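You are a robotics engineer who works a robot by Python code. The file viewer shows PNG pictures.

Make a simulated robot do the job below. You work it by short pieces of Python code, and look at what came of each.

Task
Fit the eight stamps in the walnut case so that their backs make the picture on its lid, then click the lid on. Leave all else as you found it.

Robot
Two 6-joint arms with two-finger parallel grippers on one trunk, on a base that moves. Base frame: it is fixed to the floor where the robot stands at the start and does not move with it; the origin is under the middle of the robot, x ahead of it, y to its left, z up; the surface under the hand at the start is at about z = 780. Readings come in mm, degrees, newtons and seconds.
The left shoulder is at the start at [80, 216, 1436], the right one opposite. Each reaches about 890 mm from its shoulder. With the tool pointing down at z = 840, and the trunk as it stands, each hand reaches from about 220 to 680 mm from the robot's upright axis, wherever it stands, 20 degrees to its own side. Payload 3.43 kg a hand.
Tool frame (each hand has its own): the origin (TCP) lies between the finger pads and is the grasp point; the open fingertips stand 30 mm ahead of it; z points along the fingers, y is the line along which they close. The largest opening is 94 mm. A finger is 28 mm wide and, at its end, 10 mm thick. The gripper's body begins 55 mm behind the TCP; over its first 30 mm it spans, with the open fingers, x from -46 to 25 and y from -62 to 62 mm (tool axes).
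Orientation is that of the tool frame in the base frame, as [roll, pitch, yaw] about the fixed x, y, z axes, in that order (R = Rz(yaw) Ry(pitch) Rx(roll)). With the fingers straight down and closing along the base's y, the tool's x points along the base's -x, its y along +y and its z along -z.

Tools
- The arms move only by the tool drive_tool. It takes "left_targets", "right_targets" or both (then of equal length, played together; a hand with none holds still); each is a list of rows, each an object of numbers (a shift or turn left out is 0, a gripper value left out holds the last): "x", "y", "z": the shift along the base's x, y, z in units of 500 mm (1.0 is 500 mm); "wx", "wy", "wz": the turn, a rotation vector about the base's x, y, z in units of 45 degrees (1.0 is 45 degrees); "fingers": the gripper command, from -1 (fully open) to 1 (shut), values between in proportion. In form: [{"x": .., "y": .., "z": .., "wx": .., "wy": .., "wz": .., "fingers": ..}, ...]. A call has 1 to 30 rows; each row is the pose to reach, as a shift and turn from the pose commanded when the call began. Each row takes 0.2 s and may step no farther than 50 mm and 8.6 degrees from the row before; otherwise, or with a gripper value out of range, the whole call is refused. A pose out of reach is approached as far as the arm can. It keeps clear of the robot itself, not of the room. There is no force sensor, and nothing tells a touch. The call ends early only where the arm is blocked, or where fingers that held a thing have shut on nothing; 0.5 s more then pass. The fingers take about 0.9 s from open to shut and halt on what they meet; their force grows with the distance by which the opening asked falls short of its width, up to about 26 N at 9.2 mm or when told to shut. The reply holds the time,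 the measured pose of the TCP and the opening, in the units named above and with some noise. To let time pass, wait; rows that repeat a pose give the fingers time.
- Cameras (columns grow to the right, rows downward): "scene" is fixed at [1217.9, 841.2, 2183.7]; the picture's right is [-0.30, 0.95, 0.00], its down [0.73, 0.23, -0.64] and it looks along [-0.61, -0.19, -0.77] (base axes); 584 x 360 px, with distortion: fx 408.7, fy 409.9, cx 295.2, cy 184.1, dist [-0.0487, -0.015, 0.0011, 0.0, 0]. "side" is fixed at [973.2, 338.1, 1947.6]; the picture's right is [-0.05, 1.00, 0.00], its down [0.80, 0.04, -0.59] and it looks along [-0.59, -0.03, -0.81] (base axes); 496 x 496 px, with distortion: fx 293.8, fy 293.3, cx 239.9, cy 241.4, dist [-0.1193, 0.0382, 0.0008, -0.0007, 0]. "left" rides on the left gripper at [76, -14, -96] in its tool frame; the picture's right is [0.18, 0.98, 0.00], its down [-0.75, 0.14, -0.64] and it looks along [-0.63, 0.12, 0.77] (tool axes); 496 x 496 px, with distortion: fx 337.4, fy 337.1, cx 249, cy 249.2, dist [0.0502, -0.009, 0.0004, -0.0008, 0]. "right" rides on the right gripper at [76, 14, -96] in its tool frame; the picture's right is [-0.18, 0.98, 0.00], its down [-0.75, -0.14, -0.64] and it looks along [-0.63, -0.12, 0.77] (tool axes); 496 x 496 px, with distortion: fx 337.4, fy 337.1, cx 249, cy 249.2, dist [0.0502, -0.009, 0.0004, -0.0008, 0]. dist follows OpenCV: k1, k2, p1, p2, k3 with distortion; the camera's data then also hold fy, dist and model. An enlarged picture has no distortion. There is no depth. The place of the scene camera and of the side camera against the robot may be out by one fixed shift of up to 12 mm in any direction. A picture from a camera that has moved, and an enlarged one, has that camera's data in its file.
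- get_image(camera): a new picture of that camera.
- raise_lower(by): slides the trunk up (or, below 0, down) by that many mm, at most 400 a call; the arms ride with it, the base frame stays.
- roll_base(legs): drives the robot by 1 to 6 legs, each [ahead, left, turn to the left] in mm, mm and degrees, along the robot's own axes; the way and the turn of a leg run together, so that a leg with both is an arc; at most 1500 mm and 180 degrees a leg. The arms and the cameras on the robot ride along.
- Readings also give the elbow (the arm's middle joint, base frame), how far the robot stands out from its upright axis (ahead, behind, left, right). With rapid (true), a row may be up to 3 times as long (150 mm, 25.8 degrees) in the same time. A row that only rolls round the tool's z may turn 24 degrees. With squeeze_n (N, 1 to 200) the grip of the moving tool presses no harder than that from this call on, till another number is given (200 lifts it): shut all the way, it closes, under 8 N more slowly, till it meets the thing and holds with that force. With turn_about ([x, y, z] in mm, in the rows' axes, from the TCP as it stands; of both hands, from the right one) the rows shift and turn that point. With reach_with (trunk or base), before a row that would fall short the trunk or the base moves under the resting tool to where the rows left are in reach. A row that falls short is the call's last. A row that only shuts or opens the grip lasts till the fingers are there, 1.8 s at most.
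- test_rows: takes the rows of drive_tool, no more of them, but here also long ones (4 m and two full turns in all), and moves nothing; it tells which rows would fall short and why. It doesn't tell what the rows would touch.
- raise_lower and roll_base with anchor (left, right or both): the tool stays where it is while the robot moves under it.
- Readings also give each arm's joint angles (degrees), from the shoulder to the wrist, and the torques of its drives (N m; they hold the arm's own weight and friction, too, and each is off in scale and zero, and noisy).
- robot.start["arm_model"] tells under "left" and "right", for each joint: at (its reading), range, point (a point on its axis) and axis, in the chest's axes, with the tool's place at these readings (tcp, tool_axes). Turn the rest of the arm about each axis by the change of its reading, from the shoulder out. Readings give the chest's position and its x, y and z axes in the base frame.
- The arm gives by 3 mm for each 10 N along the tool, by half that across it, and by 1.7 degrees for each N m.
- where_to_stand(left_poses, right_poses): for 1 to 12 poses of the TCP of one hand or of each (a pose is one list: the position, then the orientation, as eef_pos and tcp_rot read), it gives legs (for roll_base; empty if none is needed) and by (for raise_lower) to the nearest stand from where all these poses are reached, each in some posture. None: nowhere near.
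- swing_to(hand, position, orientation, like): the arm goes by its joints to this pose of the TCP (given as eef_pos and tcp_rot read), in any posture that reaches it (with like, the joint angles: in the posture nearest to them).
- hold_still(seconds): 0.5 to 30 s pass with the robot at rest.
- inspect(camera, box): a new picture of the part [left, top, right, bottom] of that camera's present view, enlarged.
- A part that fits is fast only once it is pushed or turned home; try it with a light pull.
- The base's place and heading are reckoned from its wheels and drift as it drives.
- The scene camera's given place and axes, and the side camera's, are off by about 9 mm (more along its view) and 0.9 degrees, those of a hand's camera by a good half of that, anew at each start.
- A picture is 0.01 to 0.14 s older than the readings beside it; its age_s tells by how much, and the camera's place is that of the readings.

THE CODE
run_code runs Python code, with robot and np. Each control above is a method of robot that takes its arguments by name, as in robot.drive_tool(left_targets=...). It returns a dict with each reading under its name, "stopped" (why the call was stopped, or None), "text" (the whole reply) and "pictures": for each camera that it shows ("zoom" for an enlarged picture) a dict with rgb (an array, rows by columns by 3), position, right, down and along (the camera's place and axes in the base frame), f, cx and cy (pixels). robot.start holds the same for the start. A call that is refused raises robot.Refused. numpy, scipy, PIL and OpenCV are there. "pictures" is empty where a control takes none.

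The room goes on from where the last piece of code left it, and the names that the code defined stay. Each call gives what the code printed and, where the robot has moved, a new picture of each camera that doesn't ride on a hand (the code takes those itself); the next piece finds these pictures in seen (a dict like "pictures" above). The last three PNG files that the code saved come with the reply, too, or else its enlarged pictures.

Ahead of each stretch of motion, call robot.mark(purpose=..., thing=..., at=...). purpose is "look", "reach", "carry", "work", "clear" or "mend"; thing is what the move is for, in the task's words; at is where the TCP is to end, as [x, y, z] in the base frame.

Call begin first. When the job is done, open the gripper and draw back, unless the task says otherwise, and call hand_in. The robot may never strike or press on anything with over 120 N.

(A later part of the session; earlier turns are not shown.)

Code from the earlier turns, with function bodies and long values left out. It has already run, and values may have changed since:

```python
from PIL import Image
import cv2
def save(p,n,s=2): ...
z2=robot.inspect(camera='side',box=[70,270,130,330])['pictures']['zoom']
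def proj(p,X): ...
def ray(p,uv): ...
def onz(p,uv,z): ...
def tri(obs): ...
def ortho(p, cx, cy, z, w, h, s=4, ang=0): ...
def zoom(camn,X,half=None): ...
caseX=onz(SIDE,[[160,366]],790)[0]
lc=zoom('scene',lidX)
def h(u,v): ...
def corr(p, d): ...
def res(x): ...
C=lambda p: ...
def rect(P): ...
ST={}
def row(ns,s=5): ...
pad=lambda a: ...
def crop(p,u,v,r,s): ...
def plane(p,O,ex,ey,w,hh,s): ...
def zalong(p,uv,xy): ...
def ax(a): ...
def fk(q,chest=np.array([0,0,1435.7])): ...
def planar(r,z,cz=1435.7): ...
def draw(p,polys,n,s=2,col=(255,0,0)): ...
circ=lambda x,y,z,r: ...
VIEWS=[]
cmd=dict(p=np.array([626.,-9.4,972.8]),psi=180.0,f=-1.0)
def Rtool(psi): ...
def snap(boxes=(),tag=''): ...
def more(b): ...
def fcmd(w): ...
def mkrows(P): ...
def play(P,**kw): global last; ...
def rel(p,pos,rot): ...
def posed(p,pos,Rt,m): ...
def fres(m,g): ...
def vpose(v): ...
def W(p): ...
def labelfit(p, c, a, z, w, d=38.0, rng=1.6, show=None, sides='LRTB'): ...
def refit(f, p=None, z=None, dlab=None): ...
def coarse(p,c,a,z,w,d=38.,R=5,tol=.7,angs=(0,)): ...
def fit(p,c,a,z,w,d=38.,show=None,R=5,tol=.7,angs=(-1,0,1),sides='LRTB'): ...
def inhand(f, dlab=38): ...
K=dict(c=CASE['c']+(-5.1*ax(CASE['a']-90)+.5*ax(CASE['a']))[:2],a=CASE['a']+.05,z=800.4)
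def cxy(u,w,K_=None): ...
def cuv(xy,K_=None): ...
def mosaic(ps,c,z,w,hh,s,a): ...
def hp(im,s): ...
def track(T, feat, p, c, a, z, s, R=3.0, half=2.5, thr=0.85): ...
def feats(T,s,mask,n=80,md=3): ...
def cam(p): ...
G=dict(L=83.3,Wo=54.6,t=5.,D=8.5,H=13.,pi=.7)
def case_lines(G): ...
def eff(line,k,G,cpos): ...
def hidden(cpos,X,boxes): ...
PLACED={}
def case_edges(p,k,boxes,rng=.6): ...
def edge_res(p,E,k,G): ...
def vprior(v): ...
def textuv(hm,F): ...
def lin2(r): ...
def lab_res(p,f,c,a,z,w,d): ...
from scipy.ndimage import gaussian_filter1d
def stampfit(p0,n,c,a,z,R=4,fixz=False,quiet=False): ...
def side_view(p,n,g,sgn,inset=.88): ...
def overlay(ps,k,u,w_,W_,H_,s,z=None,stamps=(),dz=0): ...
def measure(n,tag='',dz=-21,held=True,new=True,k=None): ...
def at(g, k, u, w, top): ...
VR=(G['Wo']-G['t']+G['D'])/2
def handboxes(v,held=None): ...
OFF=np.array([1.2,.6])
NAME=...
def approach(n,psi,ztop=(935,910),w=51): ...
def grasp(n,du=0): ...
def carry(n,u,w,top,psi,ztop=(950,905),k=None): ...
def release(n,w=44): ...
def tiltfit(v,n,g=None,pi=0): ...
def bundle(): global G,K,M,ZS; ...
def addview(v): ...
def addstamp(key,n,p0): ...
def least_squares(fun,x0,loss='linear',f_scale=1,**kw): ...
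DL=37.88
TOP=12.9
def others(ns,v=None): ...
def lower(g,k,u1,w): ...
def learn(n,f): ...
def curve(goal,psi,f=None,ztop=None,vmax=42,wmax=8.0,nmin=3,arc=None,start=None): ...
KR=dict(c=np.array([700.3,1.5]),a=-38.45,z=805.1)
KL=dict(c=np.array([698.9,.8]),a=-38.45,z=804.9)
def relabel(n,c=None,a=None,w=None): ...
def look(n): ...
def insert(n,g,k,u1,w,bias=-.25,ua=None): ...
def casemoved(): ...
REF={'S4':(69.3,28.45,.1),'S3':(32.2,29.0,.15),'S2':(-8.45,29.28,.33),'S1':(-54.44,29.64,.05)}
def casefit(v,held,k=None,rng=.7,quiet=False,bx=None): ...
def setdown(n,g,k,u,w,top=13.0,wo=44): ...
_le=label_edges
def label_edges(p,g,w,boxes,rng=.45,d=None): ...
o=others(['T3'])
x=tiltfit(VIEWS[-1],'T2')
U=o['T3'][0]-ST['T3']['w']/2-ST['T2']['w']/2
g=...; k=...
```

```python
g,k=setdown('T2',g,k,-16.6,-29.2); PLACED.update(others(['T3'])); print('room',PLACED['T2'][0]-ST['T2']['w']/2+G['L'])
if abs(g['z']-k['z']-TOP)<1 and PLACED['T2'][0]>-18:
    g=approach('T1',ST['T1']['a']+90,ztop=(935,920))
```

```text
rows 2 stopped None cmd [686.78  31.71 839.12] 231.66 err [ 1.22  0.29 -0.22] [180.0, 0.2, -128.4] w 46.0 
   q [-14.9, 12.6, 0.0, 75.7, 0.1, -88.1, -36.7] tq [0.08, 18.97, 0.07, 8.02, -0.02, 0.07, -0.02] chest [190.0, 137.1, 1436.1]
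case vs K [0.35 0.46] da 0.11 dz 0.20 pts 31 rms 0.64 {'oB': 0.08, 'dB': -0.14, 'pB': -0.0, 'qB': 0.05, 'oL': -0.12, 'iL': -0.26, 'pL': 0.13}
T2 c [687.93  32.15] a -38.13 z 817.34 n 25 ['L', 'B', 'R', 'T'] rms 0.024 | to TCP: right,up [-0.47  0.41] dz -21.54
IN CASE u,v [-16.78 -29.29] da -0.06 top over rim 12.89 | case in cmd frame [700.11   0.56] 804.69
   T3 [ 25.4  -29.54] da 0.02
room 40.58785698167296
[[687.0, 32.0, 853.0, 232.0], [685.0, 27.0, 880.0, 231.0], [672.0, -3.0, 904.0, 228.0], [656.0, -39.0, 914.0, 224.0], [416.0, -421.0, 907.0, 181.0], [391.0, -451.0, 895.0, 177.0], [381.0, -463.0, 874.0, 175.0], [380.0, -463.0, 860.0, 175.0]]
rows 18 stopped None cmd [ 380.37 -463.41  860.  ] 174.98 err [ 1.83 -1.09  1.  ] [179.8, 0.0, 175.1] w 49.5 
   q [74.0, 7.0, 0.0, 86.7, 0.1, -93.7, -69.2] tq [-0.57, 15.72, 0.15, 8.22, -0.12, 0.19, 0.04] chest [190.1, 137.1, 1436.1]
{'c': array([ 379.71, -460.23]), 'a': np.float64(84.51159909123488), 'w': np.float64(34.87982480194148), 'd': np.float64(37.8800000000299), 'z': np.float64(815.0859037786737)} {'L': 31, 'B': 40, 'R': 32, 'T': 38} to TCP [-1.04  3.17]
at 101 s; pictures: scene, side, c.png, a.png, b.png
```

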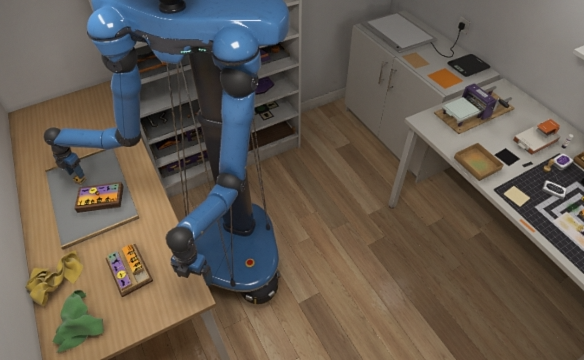

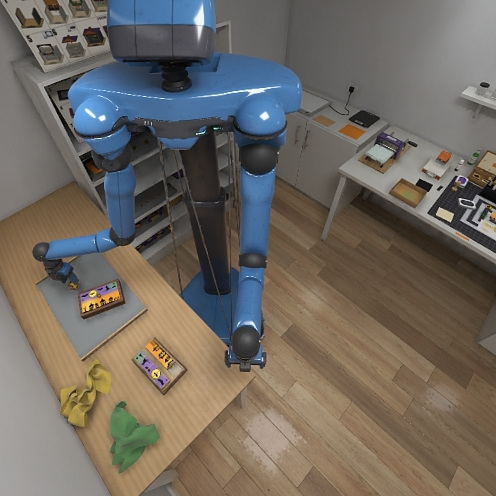

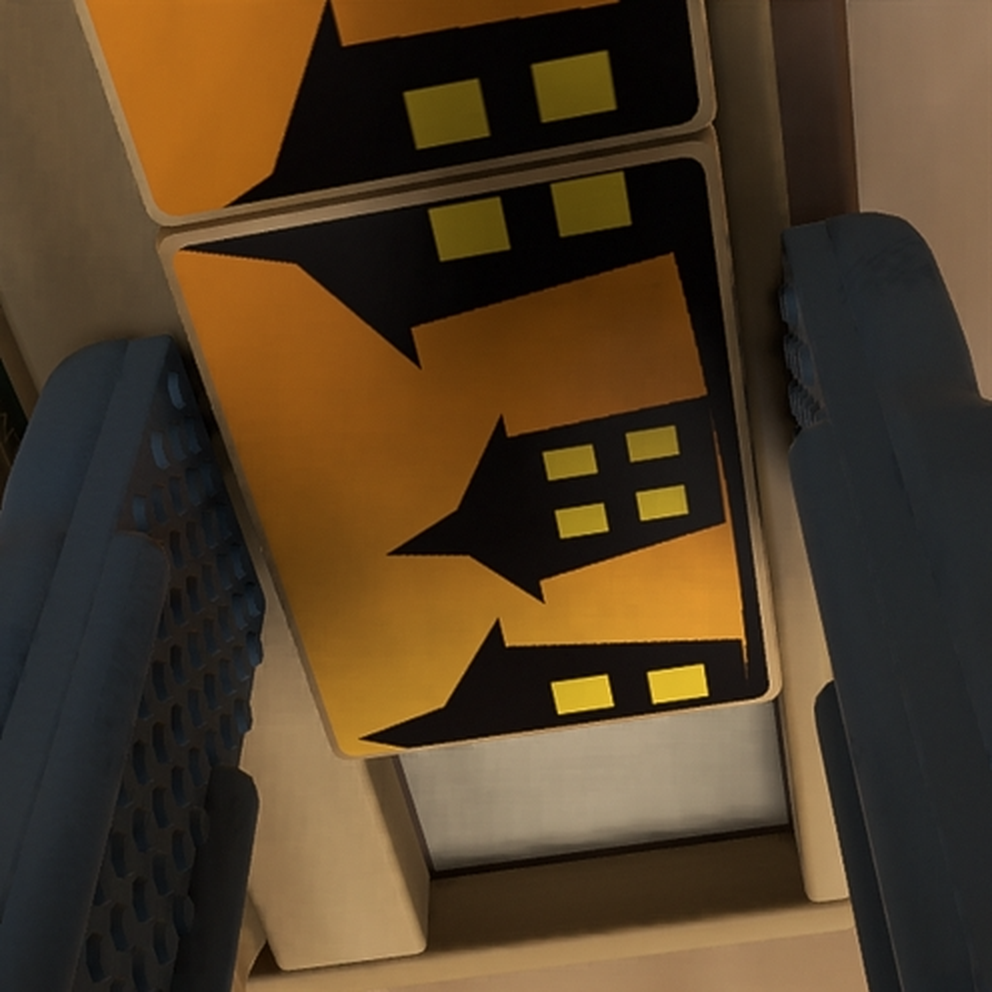

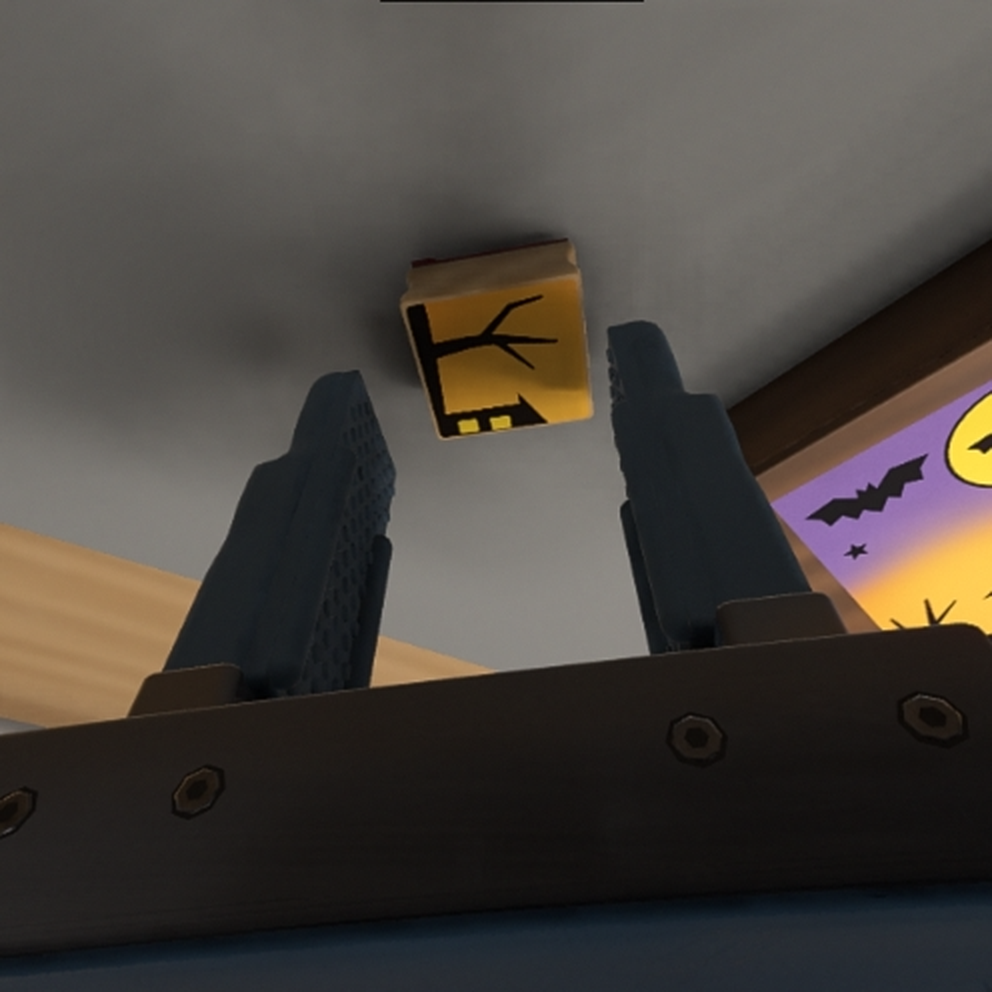

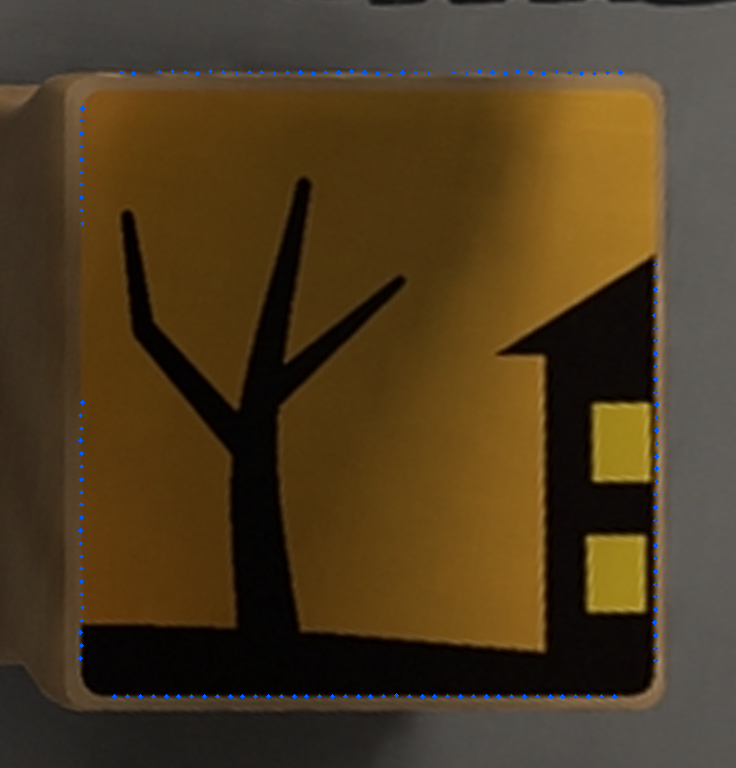

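```python
v=VIEWS[-1]; f=v['f']; p=W(v['pics'][0]); g=dict(c=f['c']-.55*ax(f['a'])[:2],a=f['a'],w=f['w'],d=37.9,z=ZS)
for rng in (.4,.3):
    f=dict(g,p=p,uv=label_edges(p,g,g['w'],[],rng,g['d'])); g=refit(f)
f.update(g); v['f']=f; g=refit(f,dlab=DL); print(g,list(f['uv']))
if abs(g['z']-ZS)<1.2 and len(f['uv'])==4 and abs(g['w']-36)<.3: grasp('T1')
```

```text
{'c': array([ 381.79, -461.28]), 'a': np.float64(84.4727774101578), 'w': np.float64(35.86521926663361), 'd': np.float64(37.88000000000032), 'z': np.float64(811.1560067429043)} ['L', 'B', 'R', 'T']
rows 5 stopped None cmd [ 381.41 -461.3   833.09] 174.24 err [ 1.29  1.5  -0.49] [-179.9, 0.0, 174.2] w 39.3 
   q [73.6, 7.0, 0.0, 82.0, 0.0, -88.9, -67.8] tq [-0.51, 14.96, 0.27, 7.65, -0.1, -0.04, 0.03] chest [189.9, 136.9, 1436.1]
T1 c [ 380.78 -460.59] a 84.45 z 810.99 n 13 ['L', 'B', 'R', 'T'] rms 0.025 | to TCP: right,up [-1.47 -0.11] dz -22.10
(array([-1.47, -0.11]), np.float64(-22.097409652286387), np.float64(0.21270748083051672)) width 37.915219266633606
at 103 s; pictures: scene, side, a.png
```

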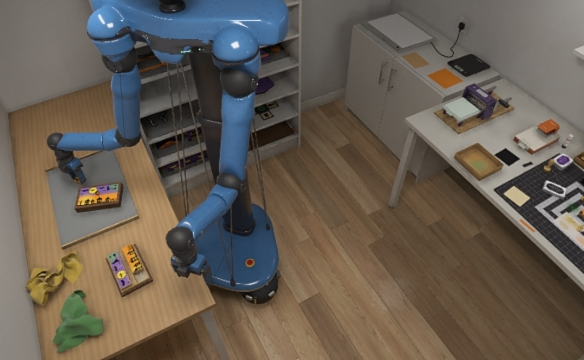

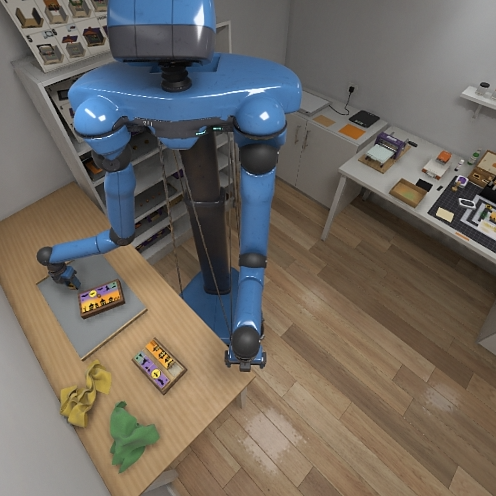

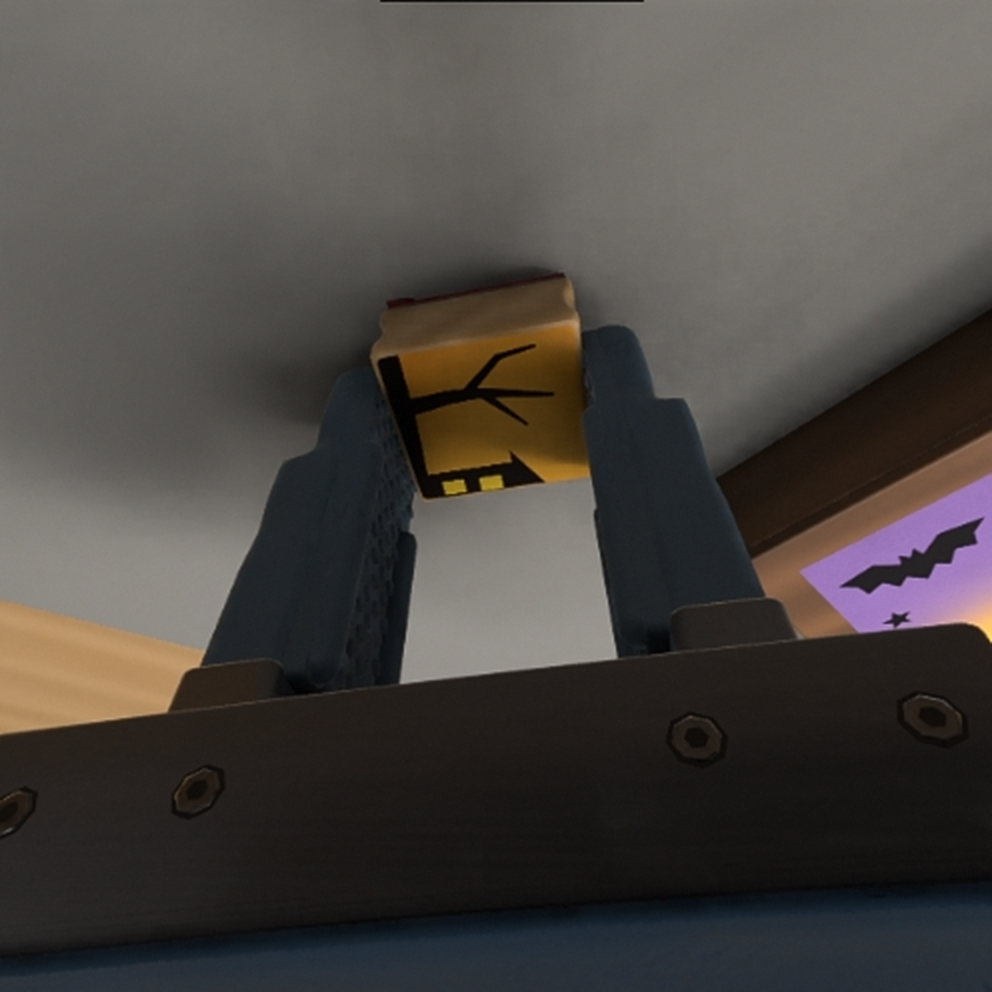

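```python
KL.update(c=np.array([698.5,.3]),a=-38.2,z=804.7); KC=KL
g,k=carry('T1',-66,-VR,28,51.95,ztop=(955,905)); o=others(['T2','S1']); x=tiltfit(VIEWS[-1],'T1')
Image.fromarray(overlay([W(p) for p in VIEWS[-1]['pics']],k,-40,0,130,130,8)).save('b.png')
```

```text
[[381.0, -461.0, 846.0, 174.0], [383.0, -460.0, 873.0, 174.0], [397.0, -444.0, 906.0, 170.0], [420.0, -416.0, 920.0, 162.0], [707.0, 49.0, 888.0, 56.0], [715.0, 68.0, 872.0, 52.0], [716.0, 69.0, 859.0, 52.0], [716.0, 69.0, 855.0, 52.0]]
rows 21 stopped None cmd [715.71  68.87 854.8 ] 51.74 err [1.09 0.63 0.2 ] [179.8, 0.1, 51.6] w 39.3 
   q [-18.5, 19.3, 0.0, 69.0, -0.2, -88.3, 146.7] tq [0.2, 21.96, 0.19, 7.59, -0.06, 0.21, -0.06] chest [190.0, 137.2, 1436.1]
case vs K [1.87 0.76] da -0.12 dz 0.07 pts 43 rms 1.06 {'oL': -0.35}
T1 c [718.31  70.13] a -38.08 z 832.74 n 13 ['L', 'B', 'R', 'T'] rms 0.035 | to TCP: right,up [-1.28 -0.02] dz -22.07
IN CASE u,v [-66.83 -29.35] da 0.21 top over rim 28.41 | case in cmd frame [698.11  -0.75] 804.32
   T2 [-16.78 -29.2 ] da 0.03
   S1 [-54.39  29.61] da 0.15
T1  45 shift r,u,z [ 0.05 -0.02 -0.08] tilt about right, up(+ = right side down), yaw [ 0.11 -0.2  -0.01] rms 0.022
at 107 s; pictures: scene, side, a.png, b.png
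```

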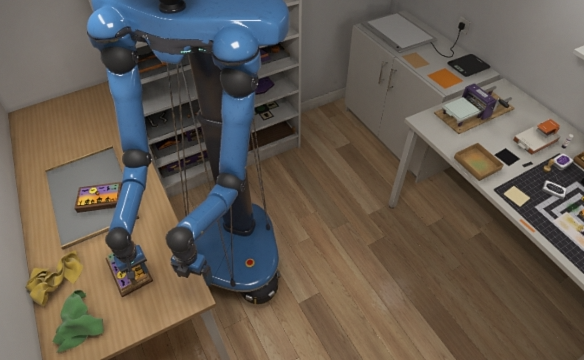

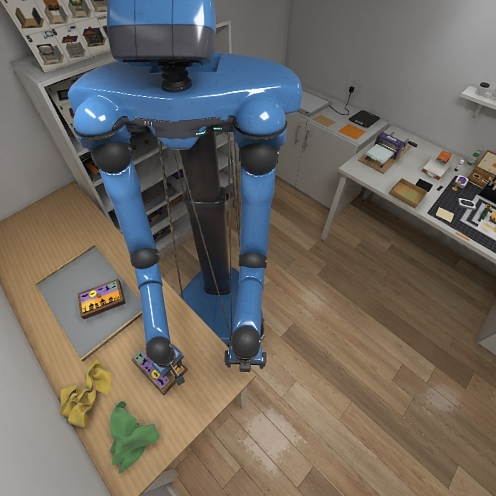

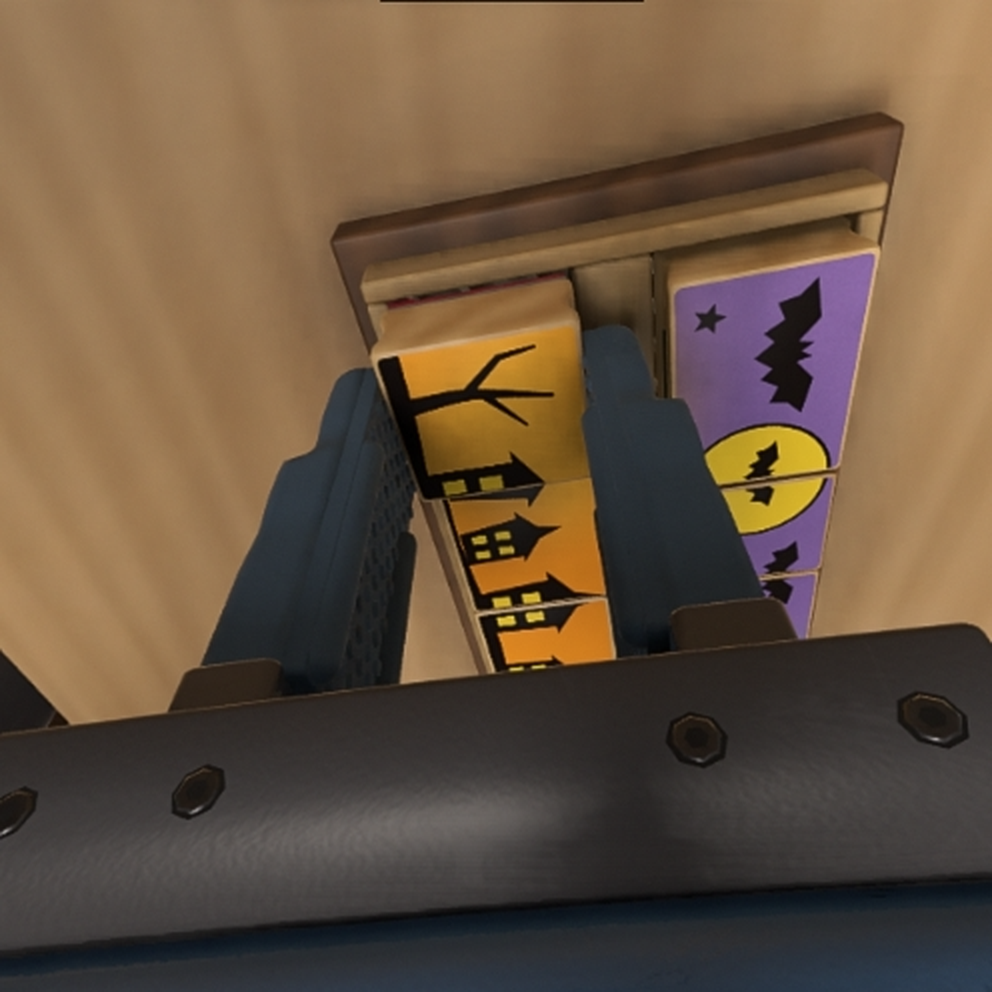

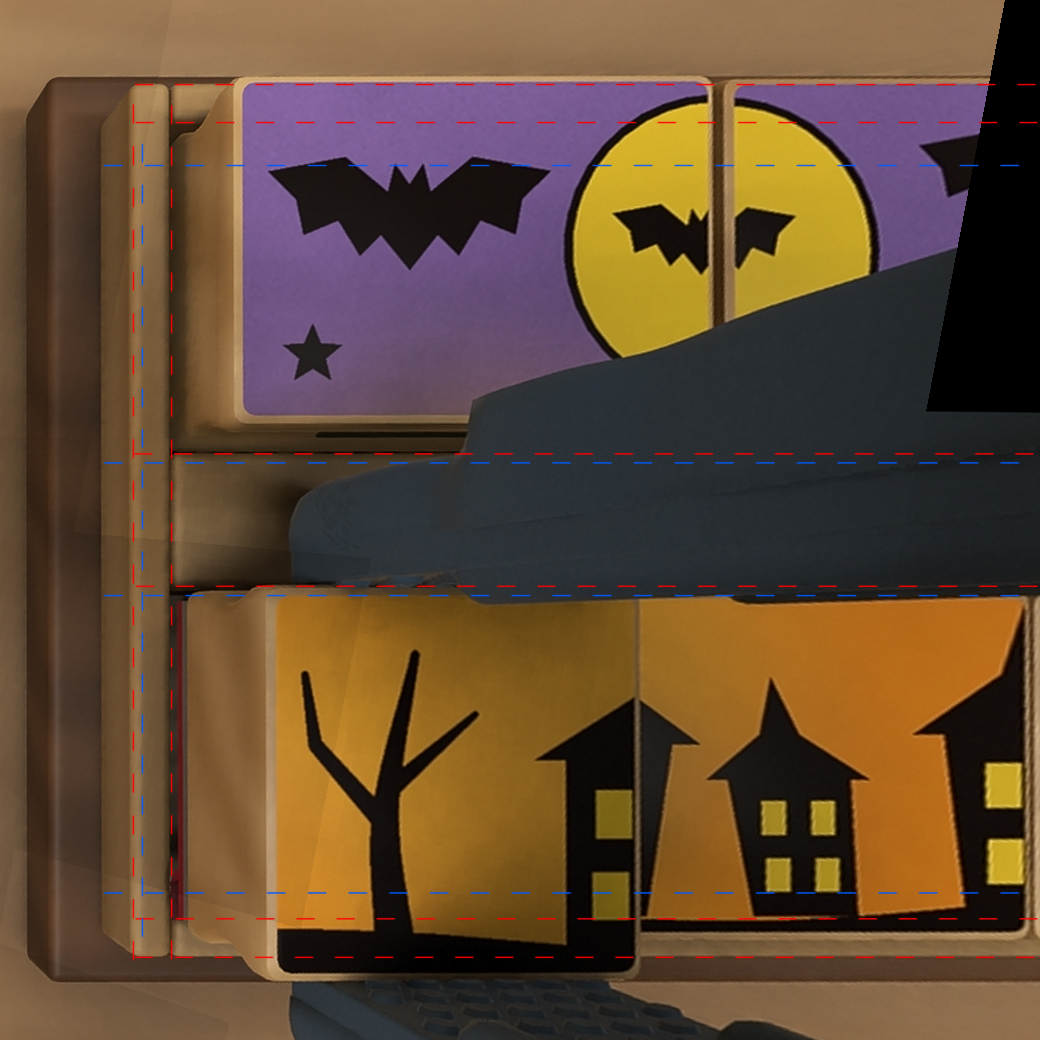

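```python
REF.update(T2=(-16.78,-29.27,-.03),T3=(25.3,-29.53,.03),T4=(62.3,-29.56,0))
P=np.array([at(g,k,u,-VR-.05,t) for u,t in ((-64.5,27.5),(-62.7,26.5),(-62.7,25),(-62.7,23.3),(-62.7,21))]); P[:,3]=cmd['psi']-.15; play(P)
g,k=measure('T1',dz=-22,k=k)
if g['z']-k['z']<22.3:
    u0,w0=cuv(g['c'],k); P=np.array([at(g,k,-62.3,(w0-VR)/2,t) for t in (17.5,14.7,13.1)]); P[:,3]=cmd['psi']; play(P)
    g,k=measure('T1',dz=-22,k=k)
save(VIEWS[-1]['full'],'a.png')
```

```text
rows 5 stopped None cmd [713.39  65.44 847.39] 51.59 err [ 0.61 -0.04 -0.39] [179.8, 0.0, 51.8] w 39.3 
   q [-18.1, 18.8, 0.0, 68.4, -0.2, -87.1, 146.4] tq [0.22, 21.56, 0.21, 7.79, -0.1, 0.08, -0.04] chest [190.0, 137.1, 1436.1]
case vs K [1.58 0.38] da 0.02 dz -0.18 pts 61 rms 1.03 {'oL': -0.36, 'iL': -0.23}
T1 c [715.2   66.78] a -37.96 z 824.82 n 13 ['L', 'B', 'R', 'T'] rms 0.036 | to TCP: right,up [-1.27 -0.02] dz -22.08
IN CASE u,v [-62.04 -29.19] da 0.19 top over rim 20.75 | case in cmd frame [698.78  -0.36] 804.55
rows 3 stopped None cmd [713.62  65.58 839.74] 51.59 err [1.88 0.12 0.56] [179.8, 0.1, 51.8] w 39.3 
   q [-18.1, 19.1, 0.0, 66.6, -0.2, -85.7, 146.4] tq [0.04, 22.23, 0.24, 7.65, -0.04, 0.2, -0.02] chest [190.0, 137.1, 1436.1]
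case vs K [0.94 0.42] da -0.01 dz 0.12 pts 55 rms 1.04 {'oL': -0.36, 'iL': -0.19}
T1 c [716.15  67.17] a -37.95 z 818.16 n 13 ['L', 'B', 'R', 'T'] rms 0.037 | to TCP: right,up [-1.28 -0.03] dz -22.07
IN CASE u,v [-62.28 -28.77] da 0.24 top over rim 13.79 | case in cmd frame [698.49  -0.13] 803.87
at 110 s; pictures: scene, side, a.png
```

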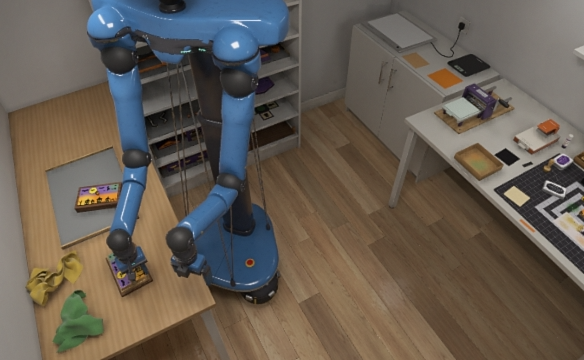

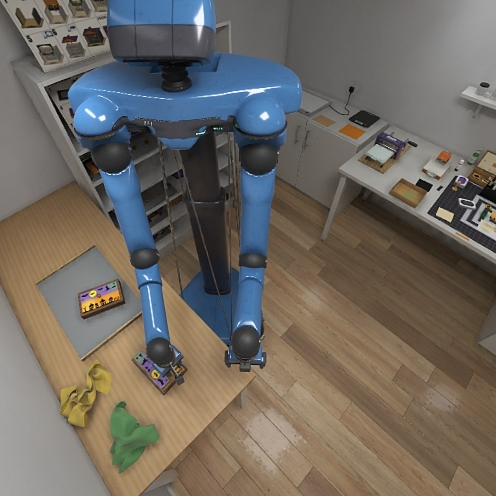

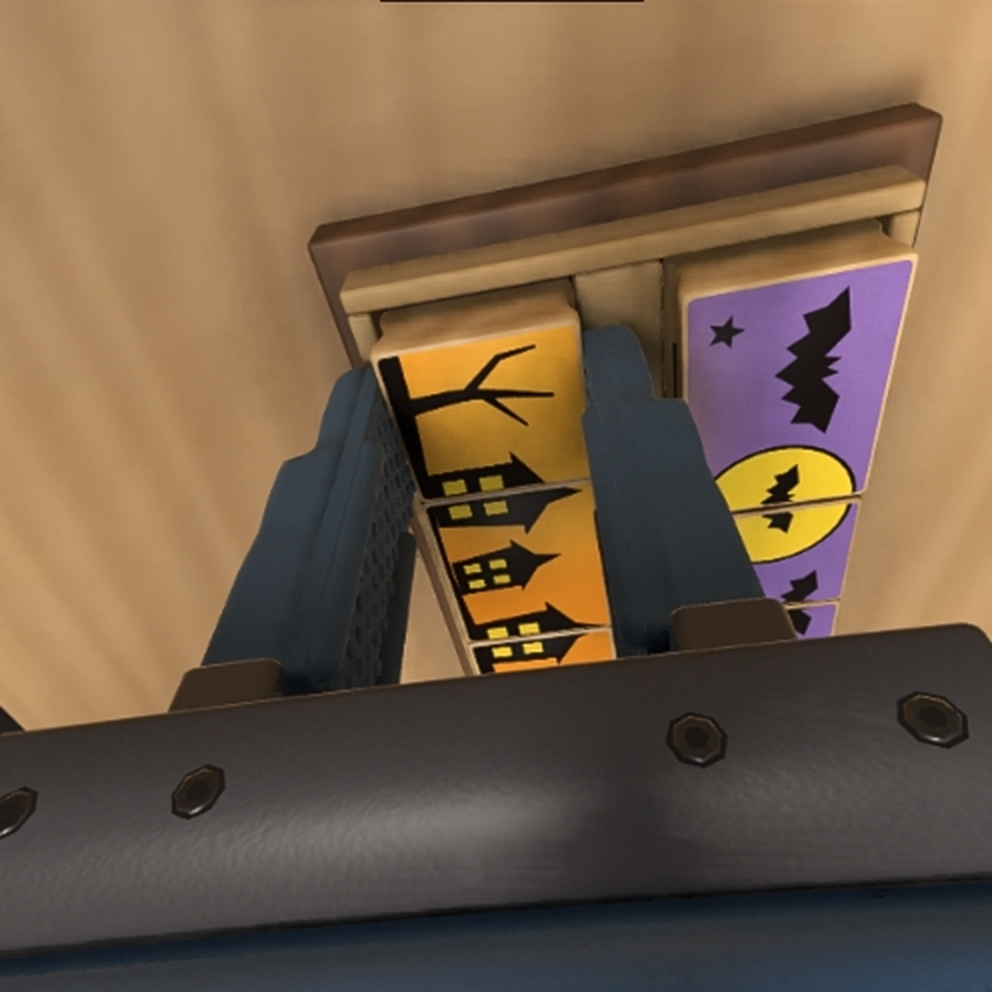

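```python
g,k=setdown('T1',g,k,-62.3,-29.0,wo=43.5)
pic=np.array([onz(C(lc),[h(*q)],819.)[0] for q in [(425,192),(870,138),(841,335),(380,393)]]); LID=rect(pic); print(LID)
pic2=np.array([onz(C(z2),[h(*q)],819.)[0] for q in [(181,408),(834,469)]]); print(pic2.mean(0))
if abs(g['z']-k['z']-TOP)<1:
    c=(LID['c']+pic2.mean(0)[:2])/2
    P=curve([*(c-OFF),888],LID['a']+180,fcmd(34),ztop=(905,905)); P[:3,4]=cmd['f']; print(P.round(2))
    t=robot.test_rows(right_targets=mkrows(list(P)+[[*P[-1][:2],850,*P[-1][3:]]]))['text']; print(t)
    if 'every row' in t:
        robot.mark(purpose='reach',thing='the lid, by its knob',at=[float(c[0]),float(c[1]),852.])
        play(P)
        v=snap([(160,100,330,270),(0,0,190,190),(150,0,340,190),(306,0,496,190),(0,150,190,340),(306,130,496,320),(150,170,340,360)],'lid hover'); v['fit']=vprior(v); save(v['full'],'a.png')
        casemoved()
```

```text
rows 2 stopped None cmd [713.45  65.74 838.94] 51.59 err [ 1.15  0.26 -1.54] [179.9, 0.1, 51.8] w 43.5 
   q [-18.2, 19.2, 0.0, 66.2, -0.2, -85.5, 146.5] tq [-0.03, 22.16, 0.21, 7.76, -0.04, 0.19, -0.02] chest [190.0, 137.1, 1436.1]
case vs K [0.94 0.39] da 0.06 dz -0.79 pts 54 rms 1.08 {'oL': -0.36, 'iL': -0.24}
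T1 c [716.07  68.14] a -37.91 z 816.49 n 13 ['L', 'B', 'R', 'T'] rms 0.026 | to TCP: right,up [-1.66  0.06] dz -21.31
IN CASE u,v [-63.03 -29.31] da 0.21 top over rim 13.02 | case in cmd frame [698.67  -0.66] 804.62
{'c': array([ 441.81, -308.06]), 'a': np.float64(-152.5681483332415), 'w': np.float64(163.97280499406426), 'd': np.float64(97.32858296520716)}
[ 441.95 -308.11  819.  ]
[[ 713.33   65.4   851.92   51.57    0.07]
 [ 709.63   54.85  874.46   51.02    0.07]
 [ 696.62   21.3   888.52   49.27    0.07]
 [ 680.93  -13.83  894.44   47.4     0.11]
 [ 663.33  -48.41  897.83   45.51    0.13]
 [ 643.97  -82.13  899.99   43.6     0.14]
 [ 622.94 -114.88  901.41   41.68    0.16]
 [ 600.35 -146.59  902.33   39.73    0.17]
 [ 576.26 -177.19  902.85   37.76    0.19]
 [ 550.76 -206.63  903.02   35.74    0.21]
 [ 523.93 -234.86  902.82   33.68    0.22]
 [ 495.86 -261.85  902.08   31.56    0.24]
 [ 466.67 -287.56  900.26   29.38    0.26]
 [ 446.81 -303.84  896.67   27.89    0.27]
 [ 440.68 -308.69  888.     27.43    0.28]]
every row is in reach
rows 15 stopped None cmd [ 440.68 -308.69  888.  ] 27.43 err [ 0.52  2.19 -0.4 ] [-179.8, -0.3, 27.3] w 35.0 
   q [53.5, -11.1, 0.0, 111.2, 0.3, -100.2, 99.2] tq [-0.02, 7.3, 0.26, 7.76, -0.1, 0.19, -0.04] chest [189.9, 137.2, 1436.1]
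['oT', 'oB', 'oL'] ['oT', 'oB', 'oL'] case moved [-0.18 -0.28  0.23]
at 114 s; pictures: scene, side, a.png, c.png
```

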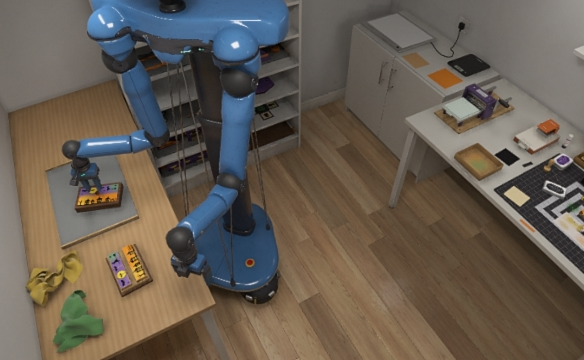

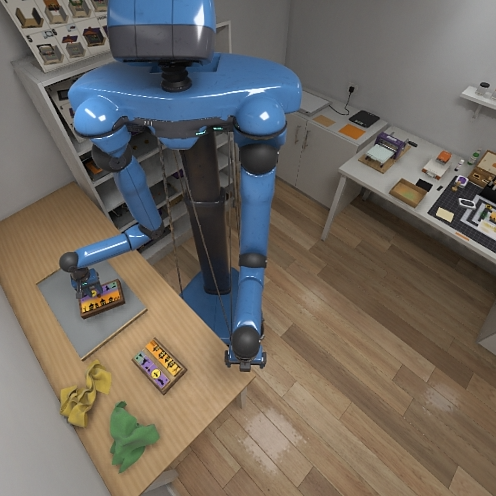

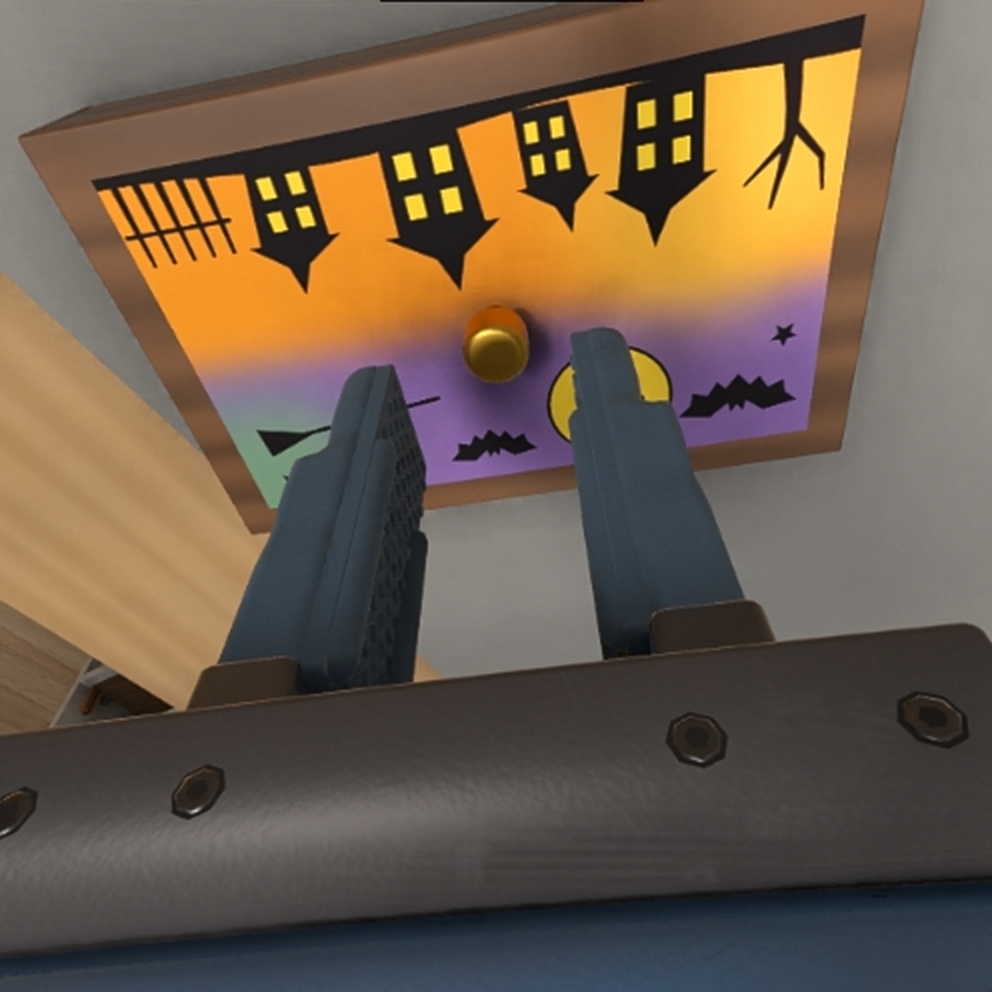

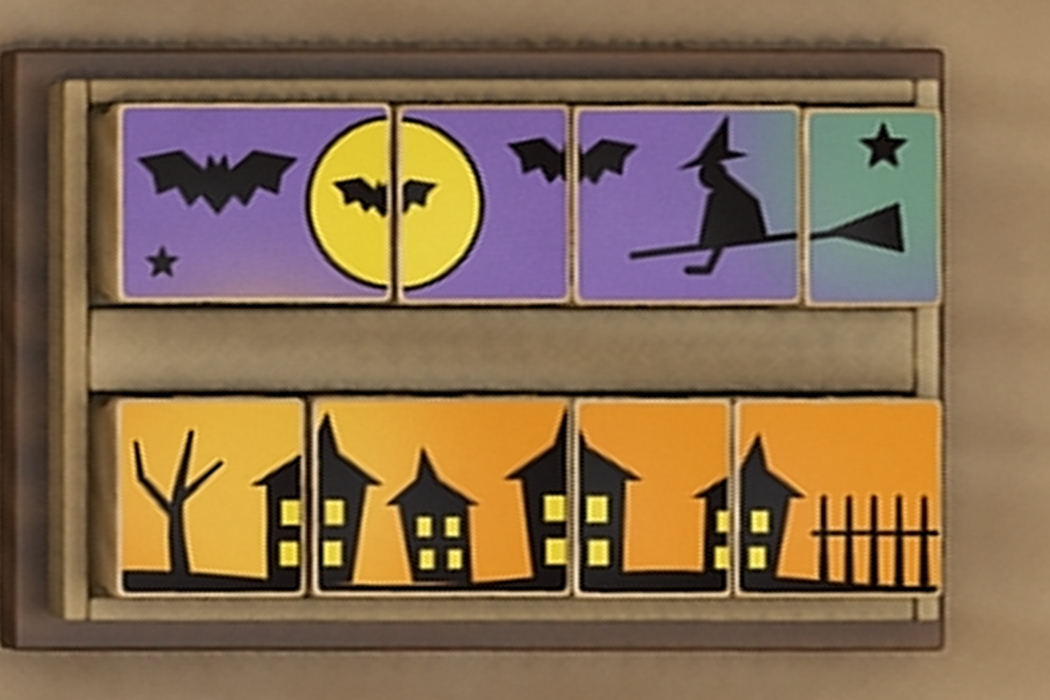

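```python
v=VIEWS[-1]; vL=v
FULLCASE={'side':zoom('side',caseX),'scene':zoom('scene',np.r_[K['c']+[25,30],800])}
for n,p in FULLCASE.items(): p['cam']=n
def line_edge(p,A,B,e,boxes=(),rng=1.,step=2.,pol=0):
    A=np.array(A,float);B=np.array(B,float); n=int(np.linalg.norm(B-A)/step); td=(B-A)/np.linalg.norm(B-A); ts=np.arange(n+1)*step; X=A+ts[:,None]*td
    f=np.log(cv2.GaussianBlur(p['rgb'].astype(np.float32),(0,0),.6)+60); q=proj(p,X)
    ok=~hidden(np.array(p['position']),X,boxes)&(q.min(1)>6)&(q[:,0]<f.shape[1]-6)&(q[:,1]<f.shape[0]-6)
    if ok.sum()<5: return None
    X=X[ok];ts=ts[ok]; off=np.arange(-rng-.1,rng+.11,.025); pr=0
    for dt in (-.6,-.3,0,.3,.6):
        q=proj(p,(X[:,None]+off[None,:,None]*e+dt*td).reshape(-1,3)).astype(np.float32).reshape(len(X),-1,2); pr=pr+cv2.remap(f,q[...,0],q[...,1],cv2.INTER_CUBIC,borderMode=cv2.BORDER_REPLICATE)
    gr=gaussian_filter1d(pr,3,axis=1,order=1,mode='nearest'); gr=pol*gr.sum(2) if pol else np.linalg.norm(gr,axis=2); o=off[gr.argmax(1)]
    from scipy.stats import theilslopes
    rs=o-theilslopes(o,ts)[0]*ts; good=(abs(rs-np.median(rs))<.15)&(abs(o)<rng)
    if good.sum()>=5 and good.mean()>.5: return proj(p,(X+o[:,None]*e)[good])
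def rect_edges(p,g,w,d,z,boxes=(),rng=1.,sides='TLBR',pol=0):
    E={}
    for k,da in (('T',0),('L',90),('B',180),('R',-90)):
        if k not in sides: continue
        half,ln=(w/2,d/2) if k in 'LR' else (d/2,w/2); e=ax(g['a']+da); td=ax(g['a']+da+90); O=np.r_[g['c'],z]+half*e
        uv=line_edge(p,O-(ln-2)*td,O+(ln-2)*td,e,boxes,rng,pol=pol)
        if uv is not None: E[k]=uv
    return E
def multi_rect(ps,g,w,d,z,boxes,rngs=(3,1,.5)):
    x=np.r_[g['c'],g['a'],w,d]
    for rng in rngs:
        Es=[(p,dict(uv=rect_edges(p,dict(c=x[:2],a=x[2]),x[3],x[4],z,boxes,rng))) for p in ps]; x0=x.copy()
        so=least_squares(lambda x:np.concatenate([lab_res(p,f,x[:2],x[2],z,x[3],x[4]) for p,f in Es]+[(x-x0)*.003]),x,loss='cauchy',f_scale=.15); x=so.x
    print('rect',x,'rms %.3f'%np.sqrt(np.mean(so.fun**2)),[''.join(f['uv']) for p,f in Es]); return dict(c=x[:2],a=x[2],w=x[3],d=x[4],z=z)
ps=[W(p) for p in v['pics']]; bx=handboxes(v)
gl=multi_rect(ps,LID,164,97.3,819,bx); go=multi_rect(ps,gl,186,118,819,bx)
for p in (lc,z2): multi_rect([C(p)],LID,164,97.3,819,[])
Image.fromarray(mosaic(ps,gl['c'],819,210,140,6,gl['a'])).save('a.png')
# case ends, rectified on the plane of the end wall's outer face
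ims=[]
for i,s in ((27,1),(45,-1)):
    vv=VIEWS[i]; k=vv['k']; ims.append(overlay([W(p) for p in vv['pics']],k,s*85,0,50,140,8,dz=-12))
Image.fromarray(np.hstack(ims[::-1])).save('b.png')
save(v['pics'][1],'c.png')
```

```text
rect [ 441.34 -306.92 -152.54  163.84   97.89] rms 0.032 ['T', 'BR', 'B', 'LB', 'R', 'TL', 'T']
rect [ 442.88 -306.16 -152.51  184.65  120.47] rms 0.042 ['T', 'BR', 'B', 'L', 'R', 'TL', 'T']
rect [ 441.75 -308.47 -152.52  164.38   97.51] rms 0.016 ['TLR']
rect [ 442.11 -308.16 -152.57  164.59   98.24] rms 0.010 ['TLBR']
at 114 s; pictures: a.png, b.png, c.png
```

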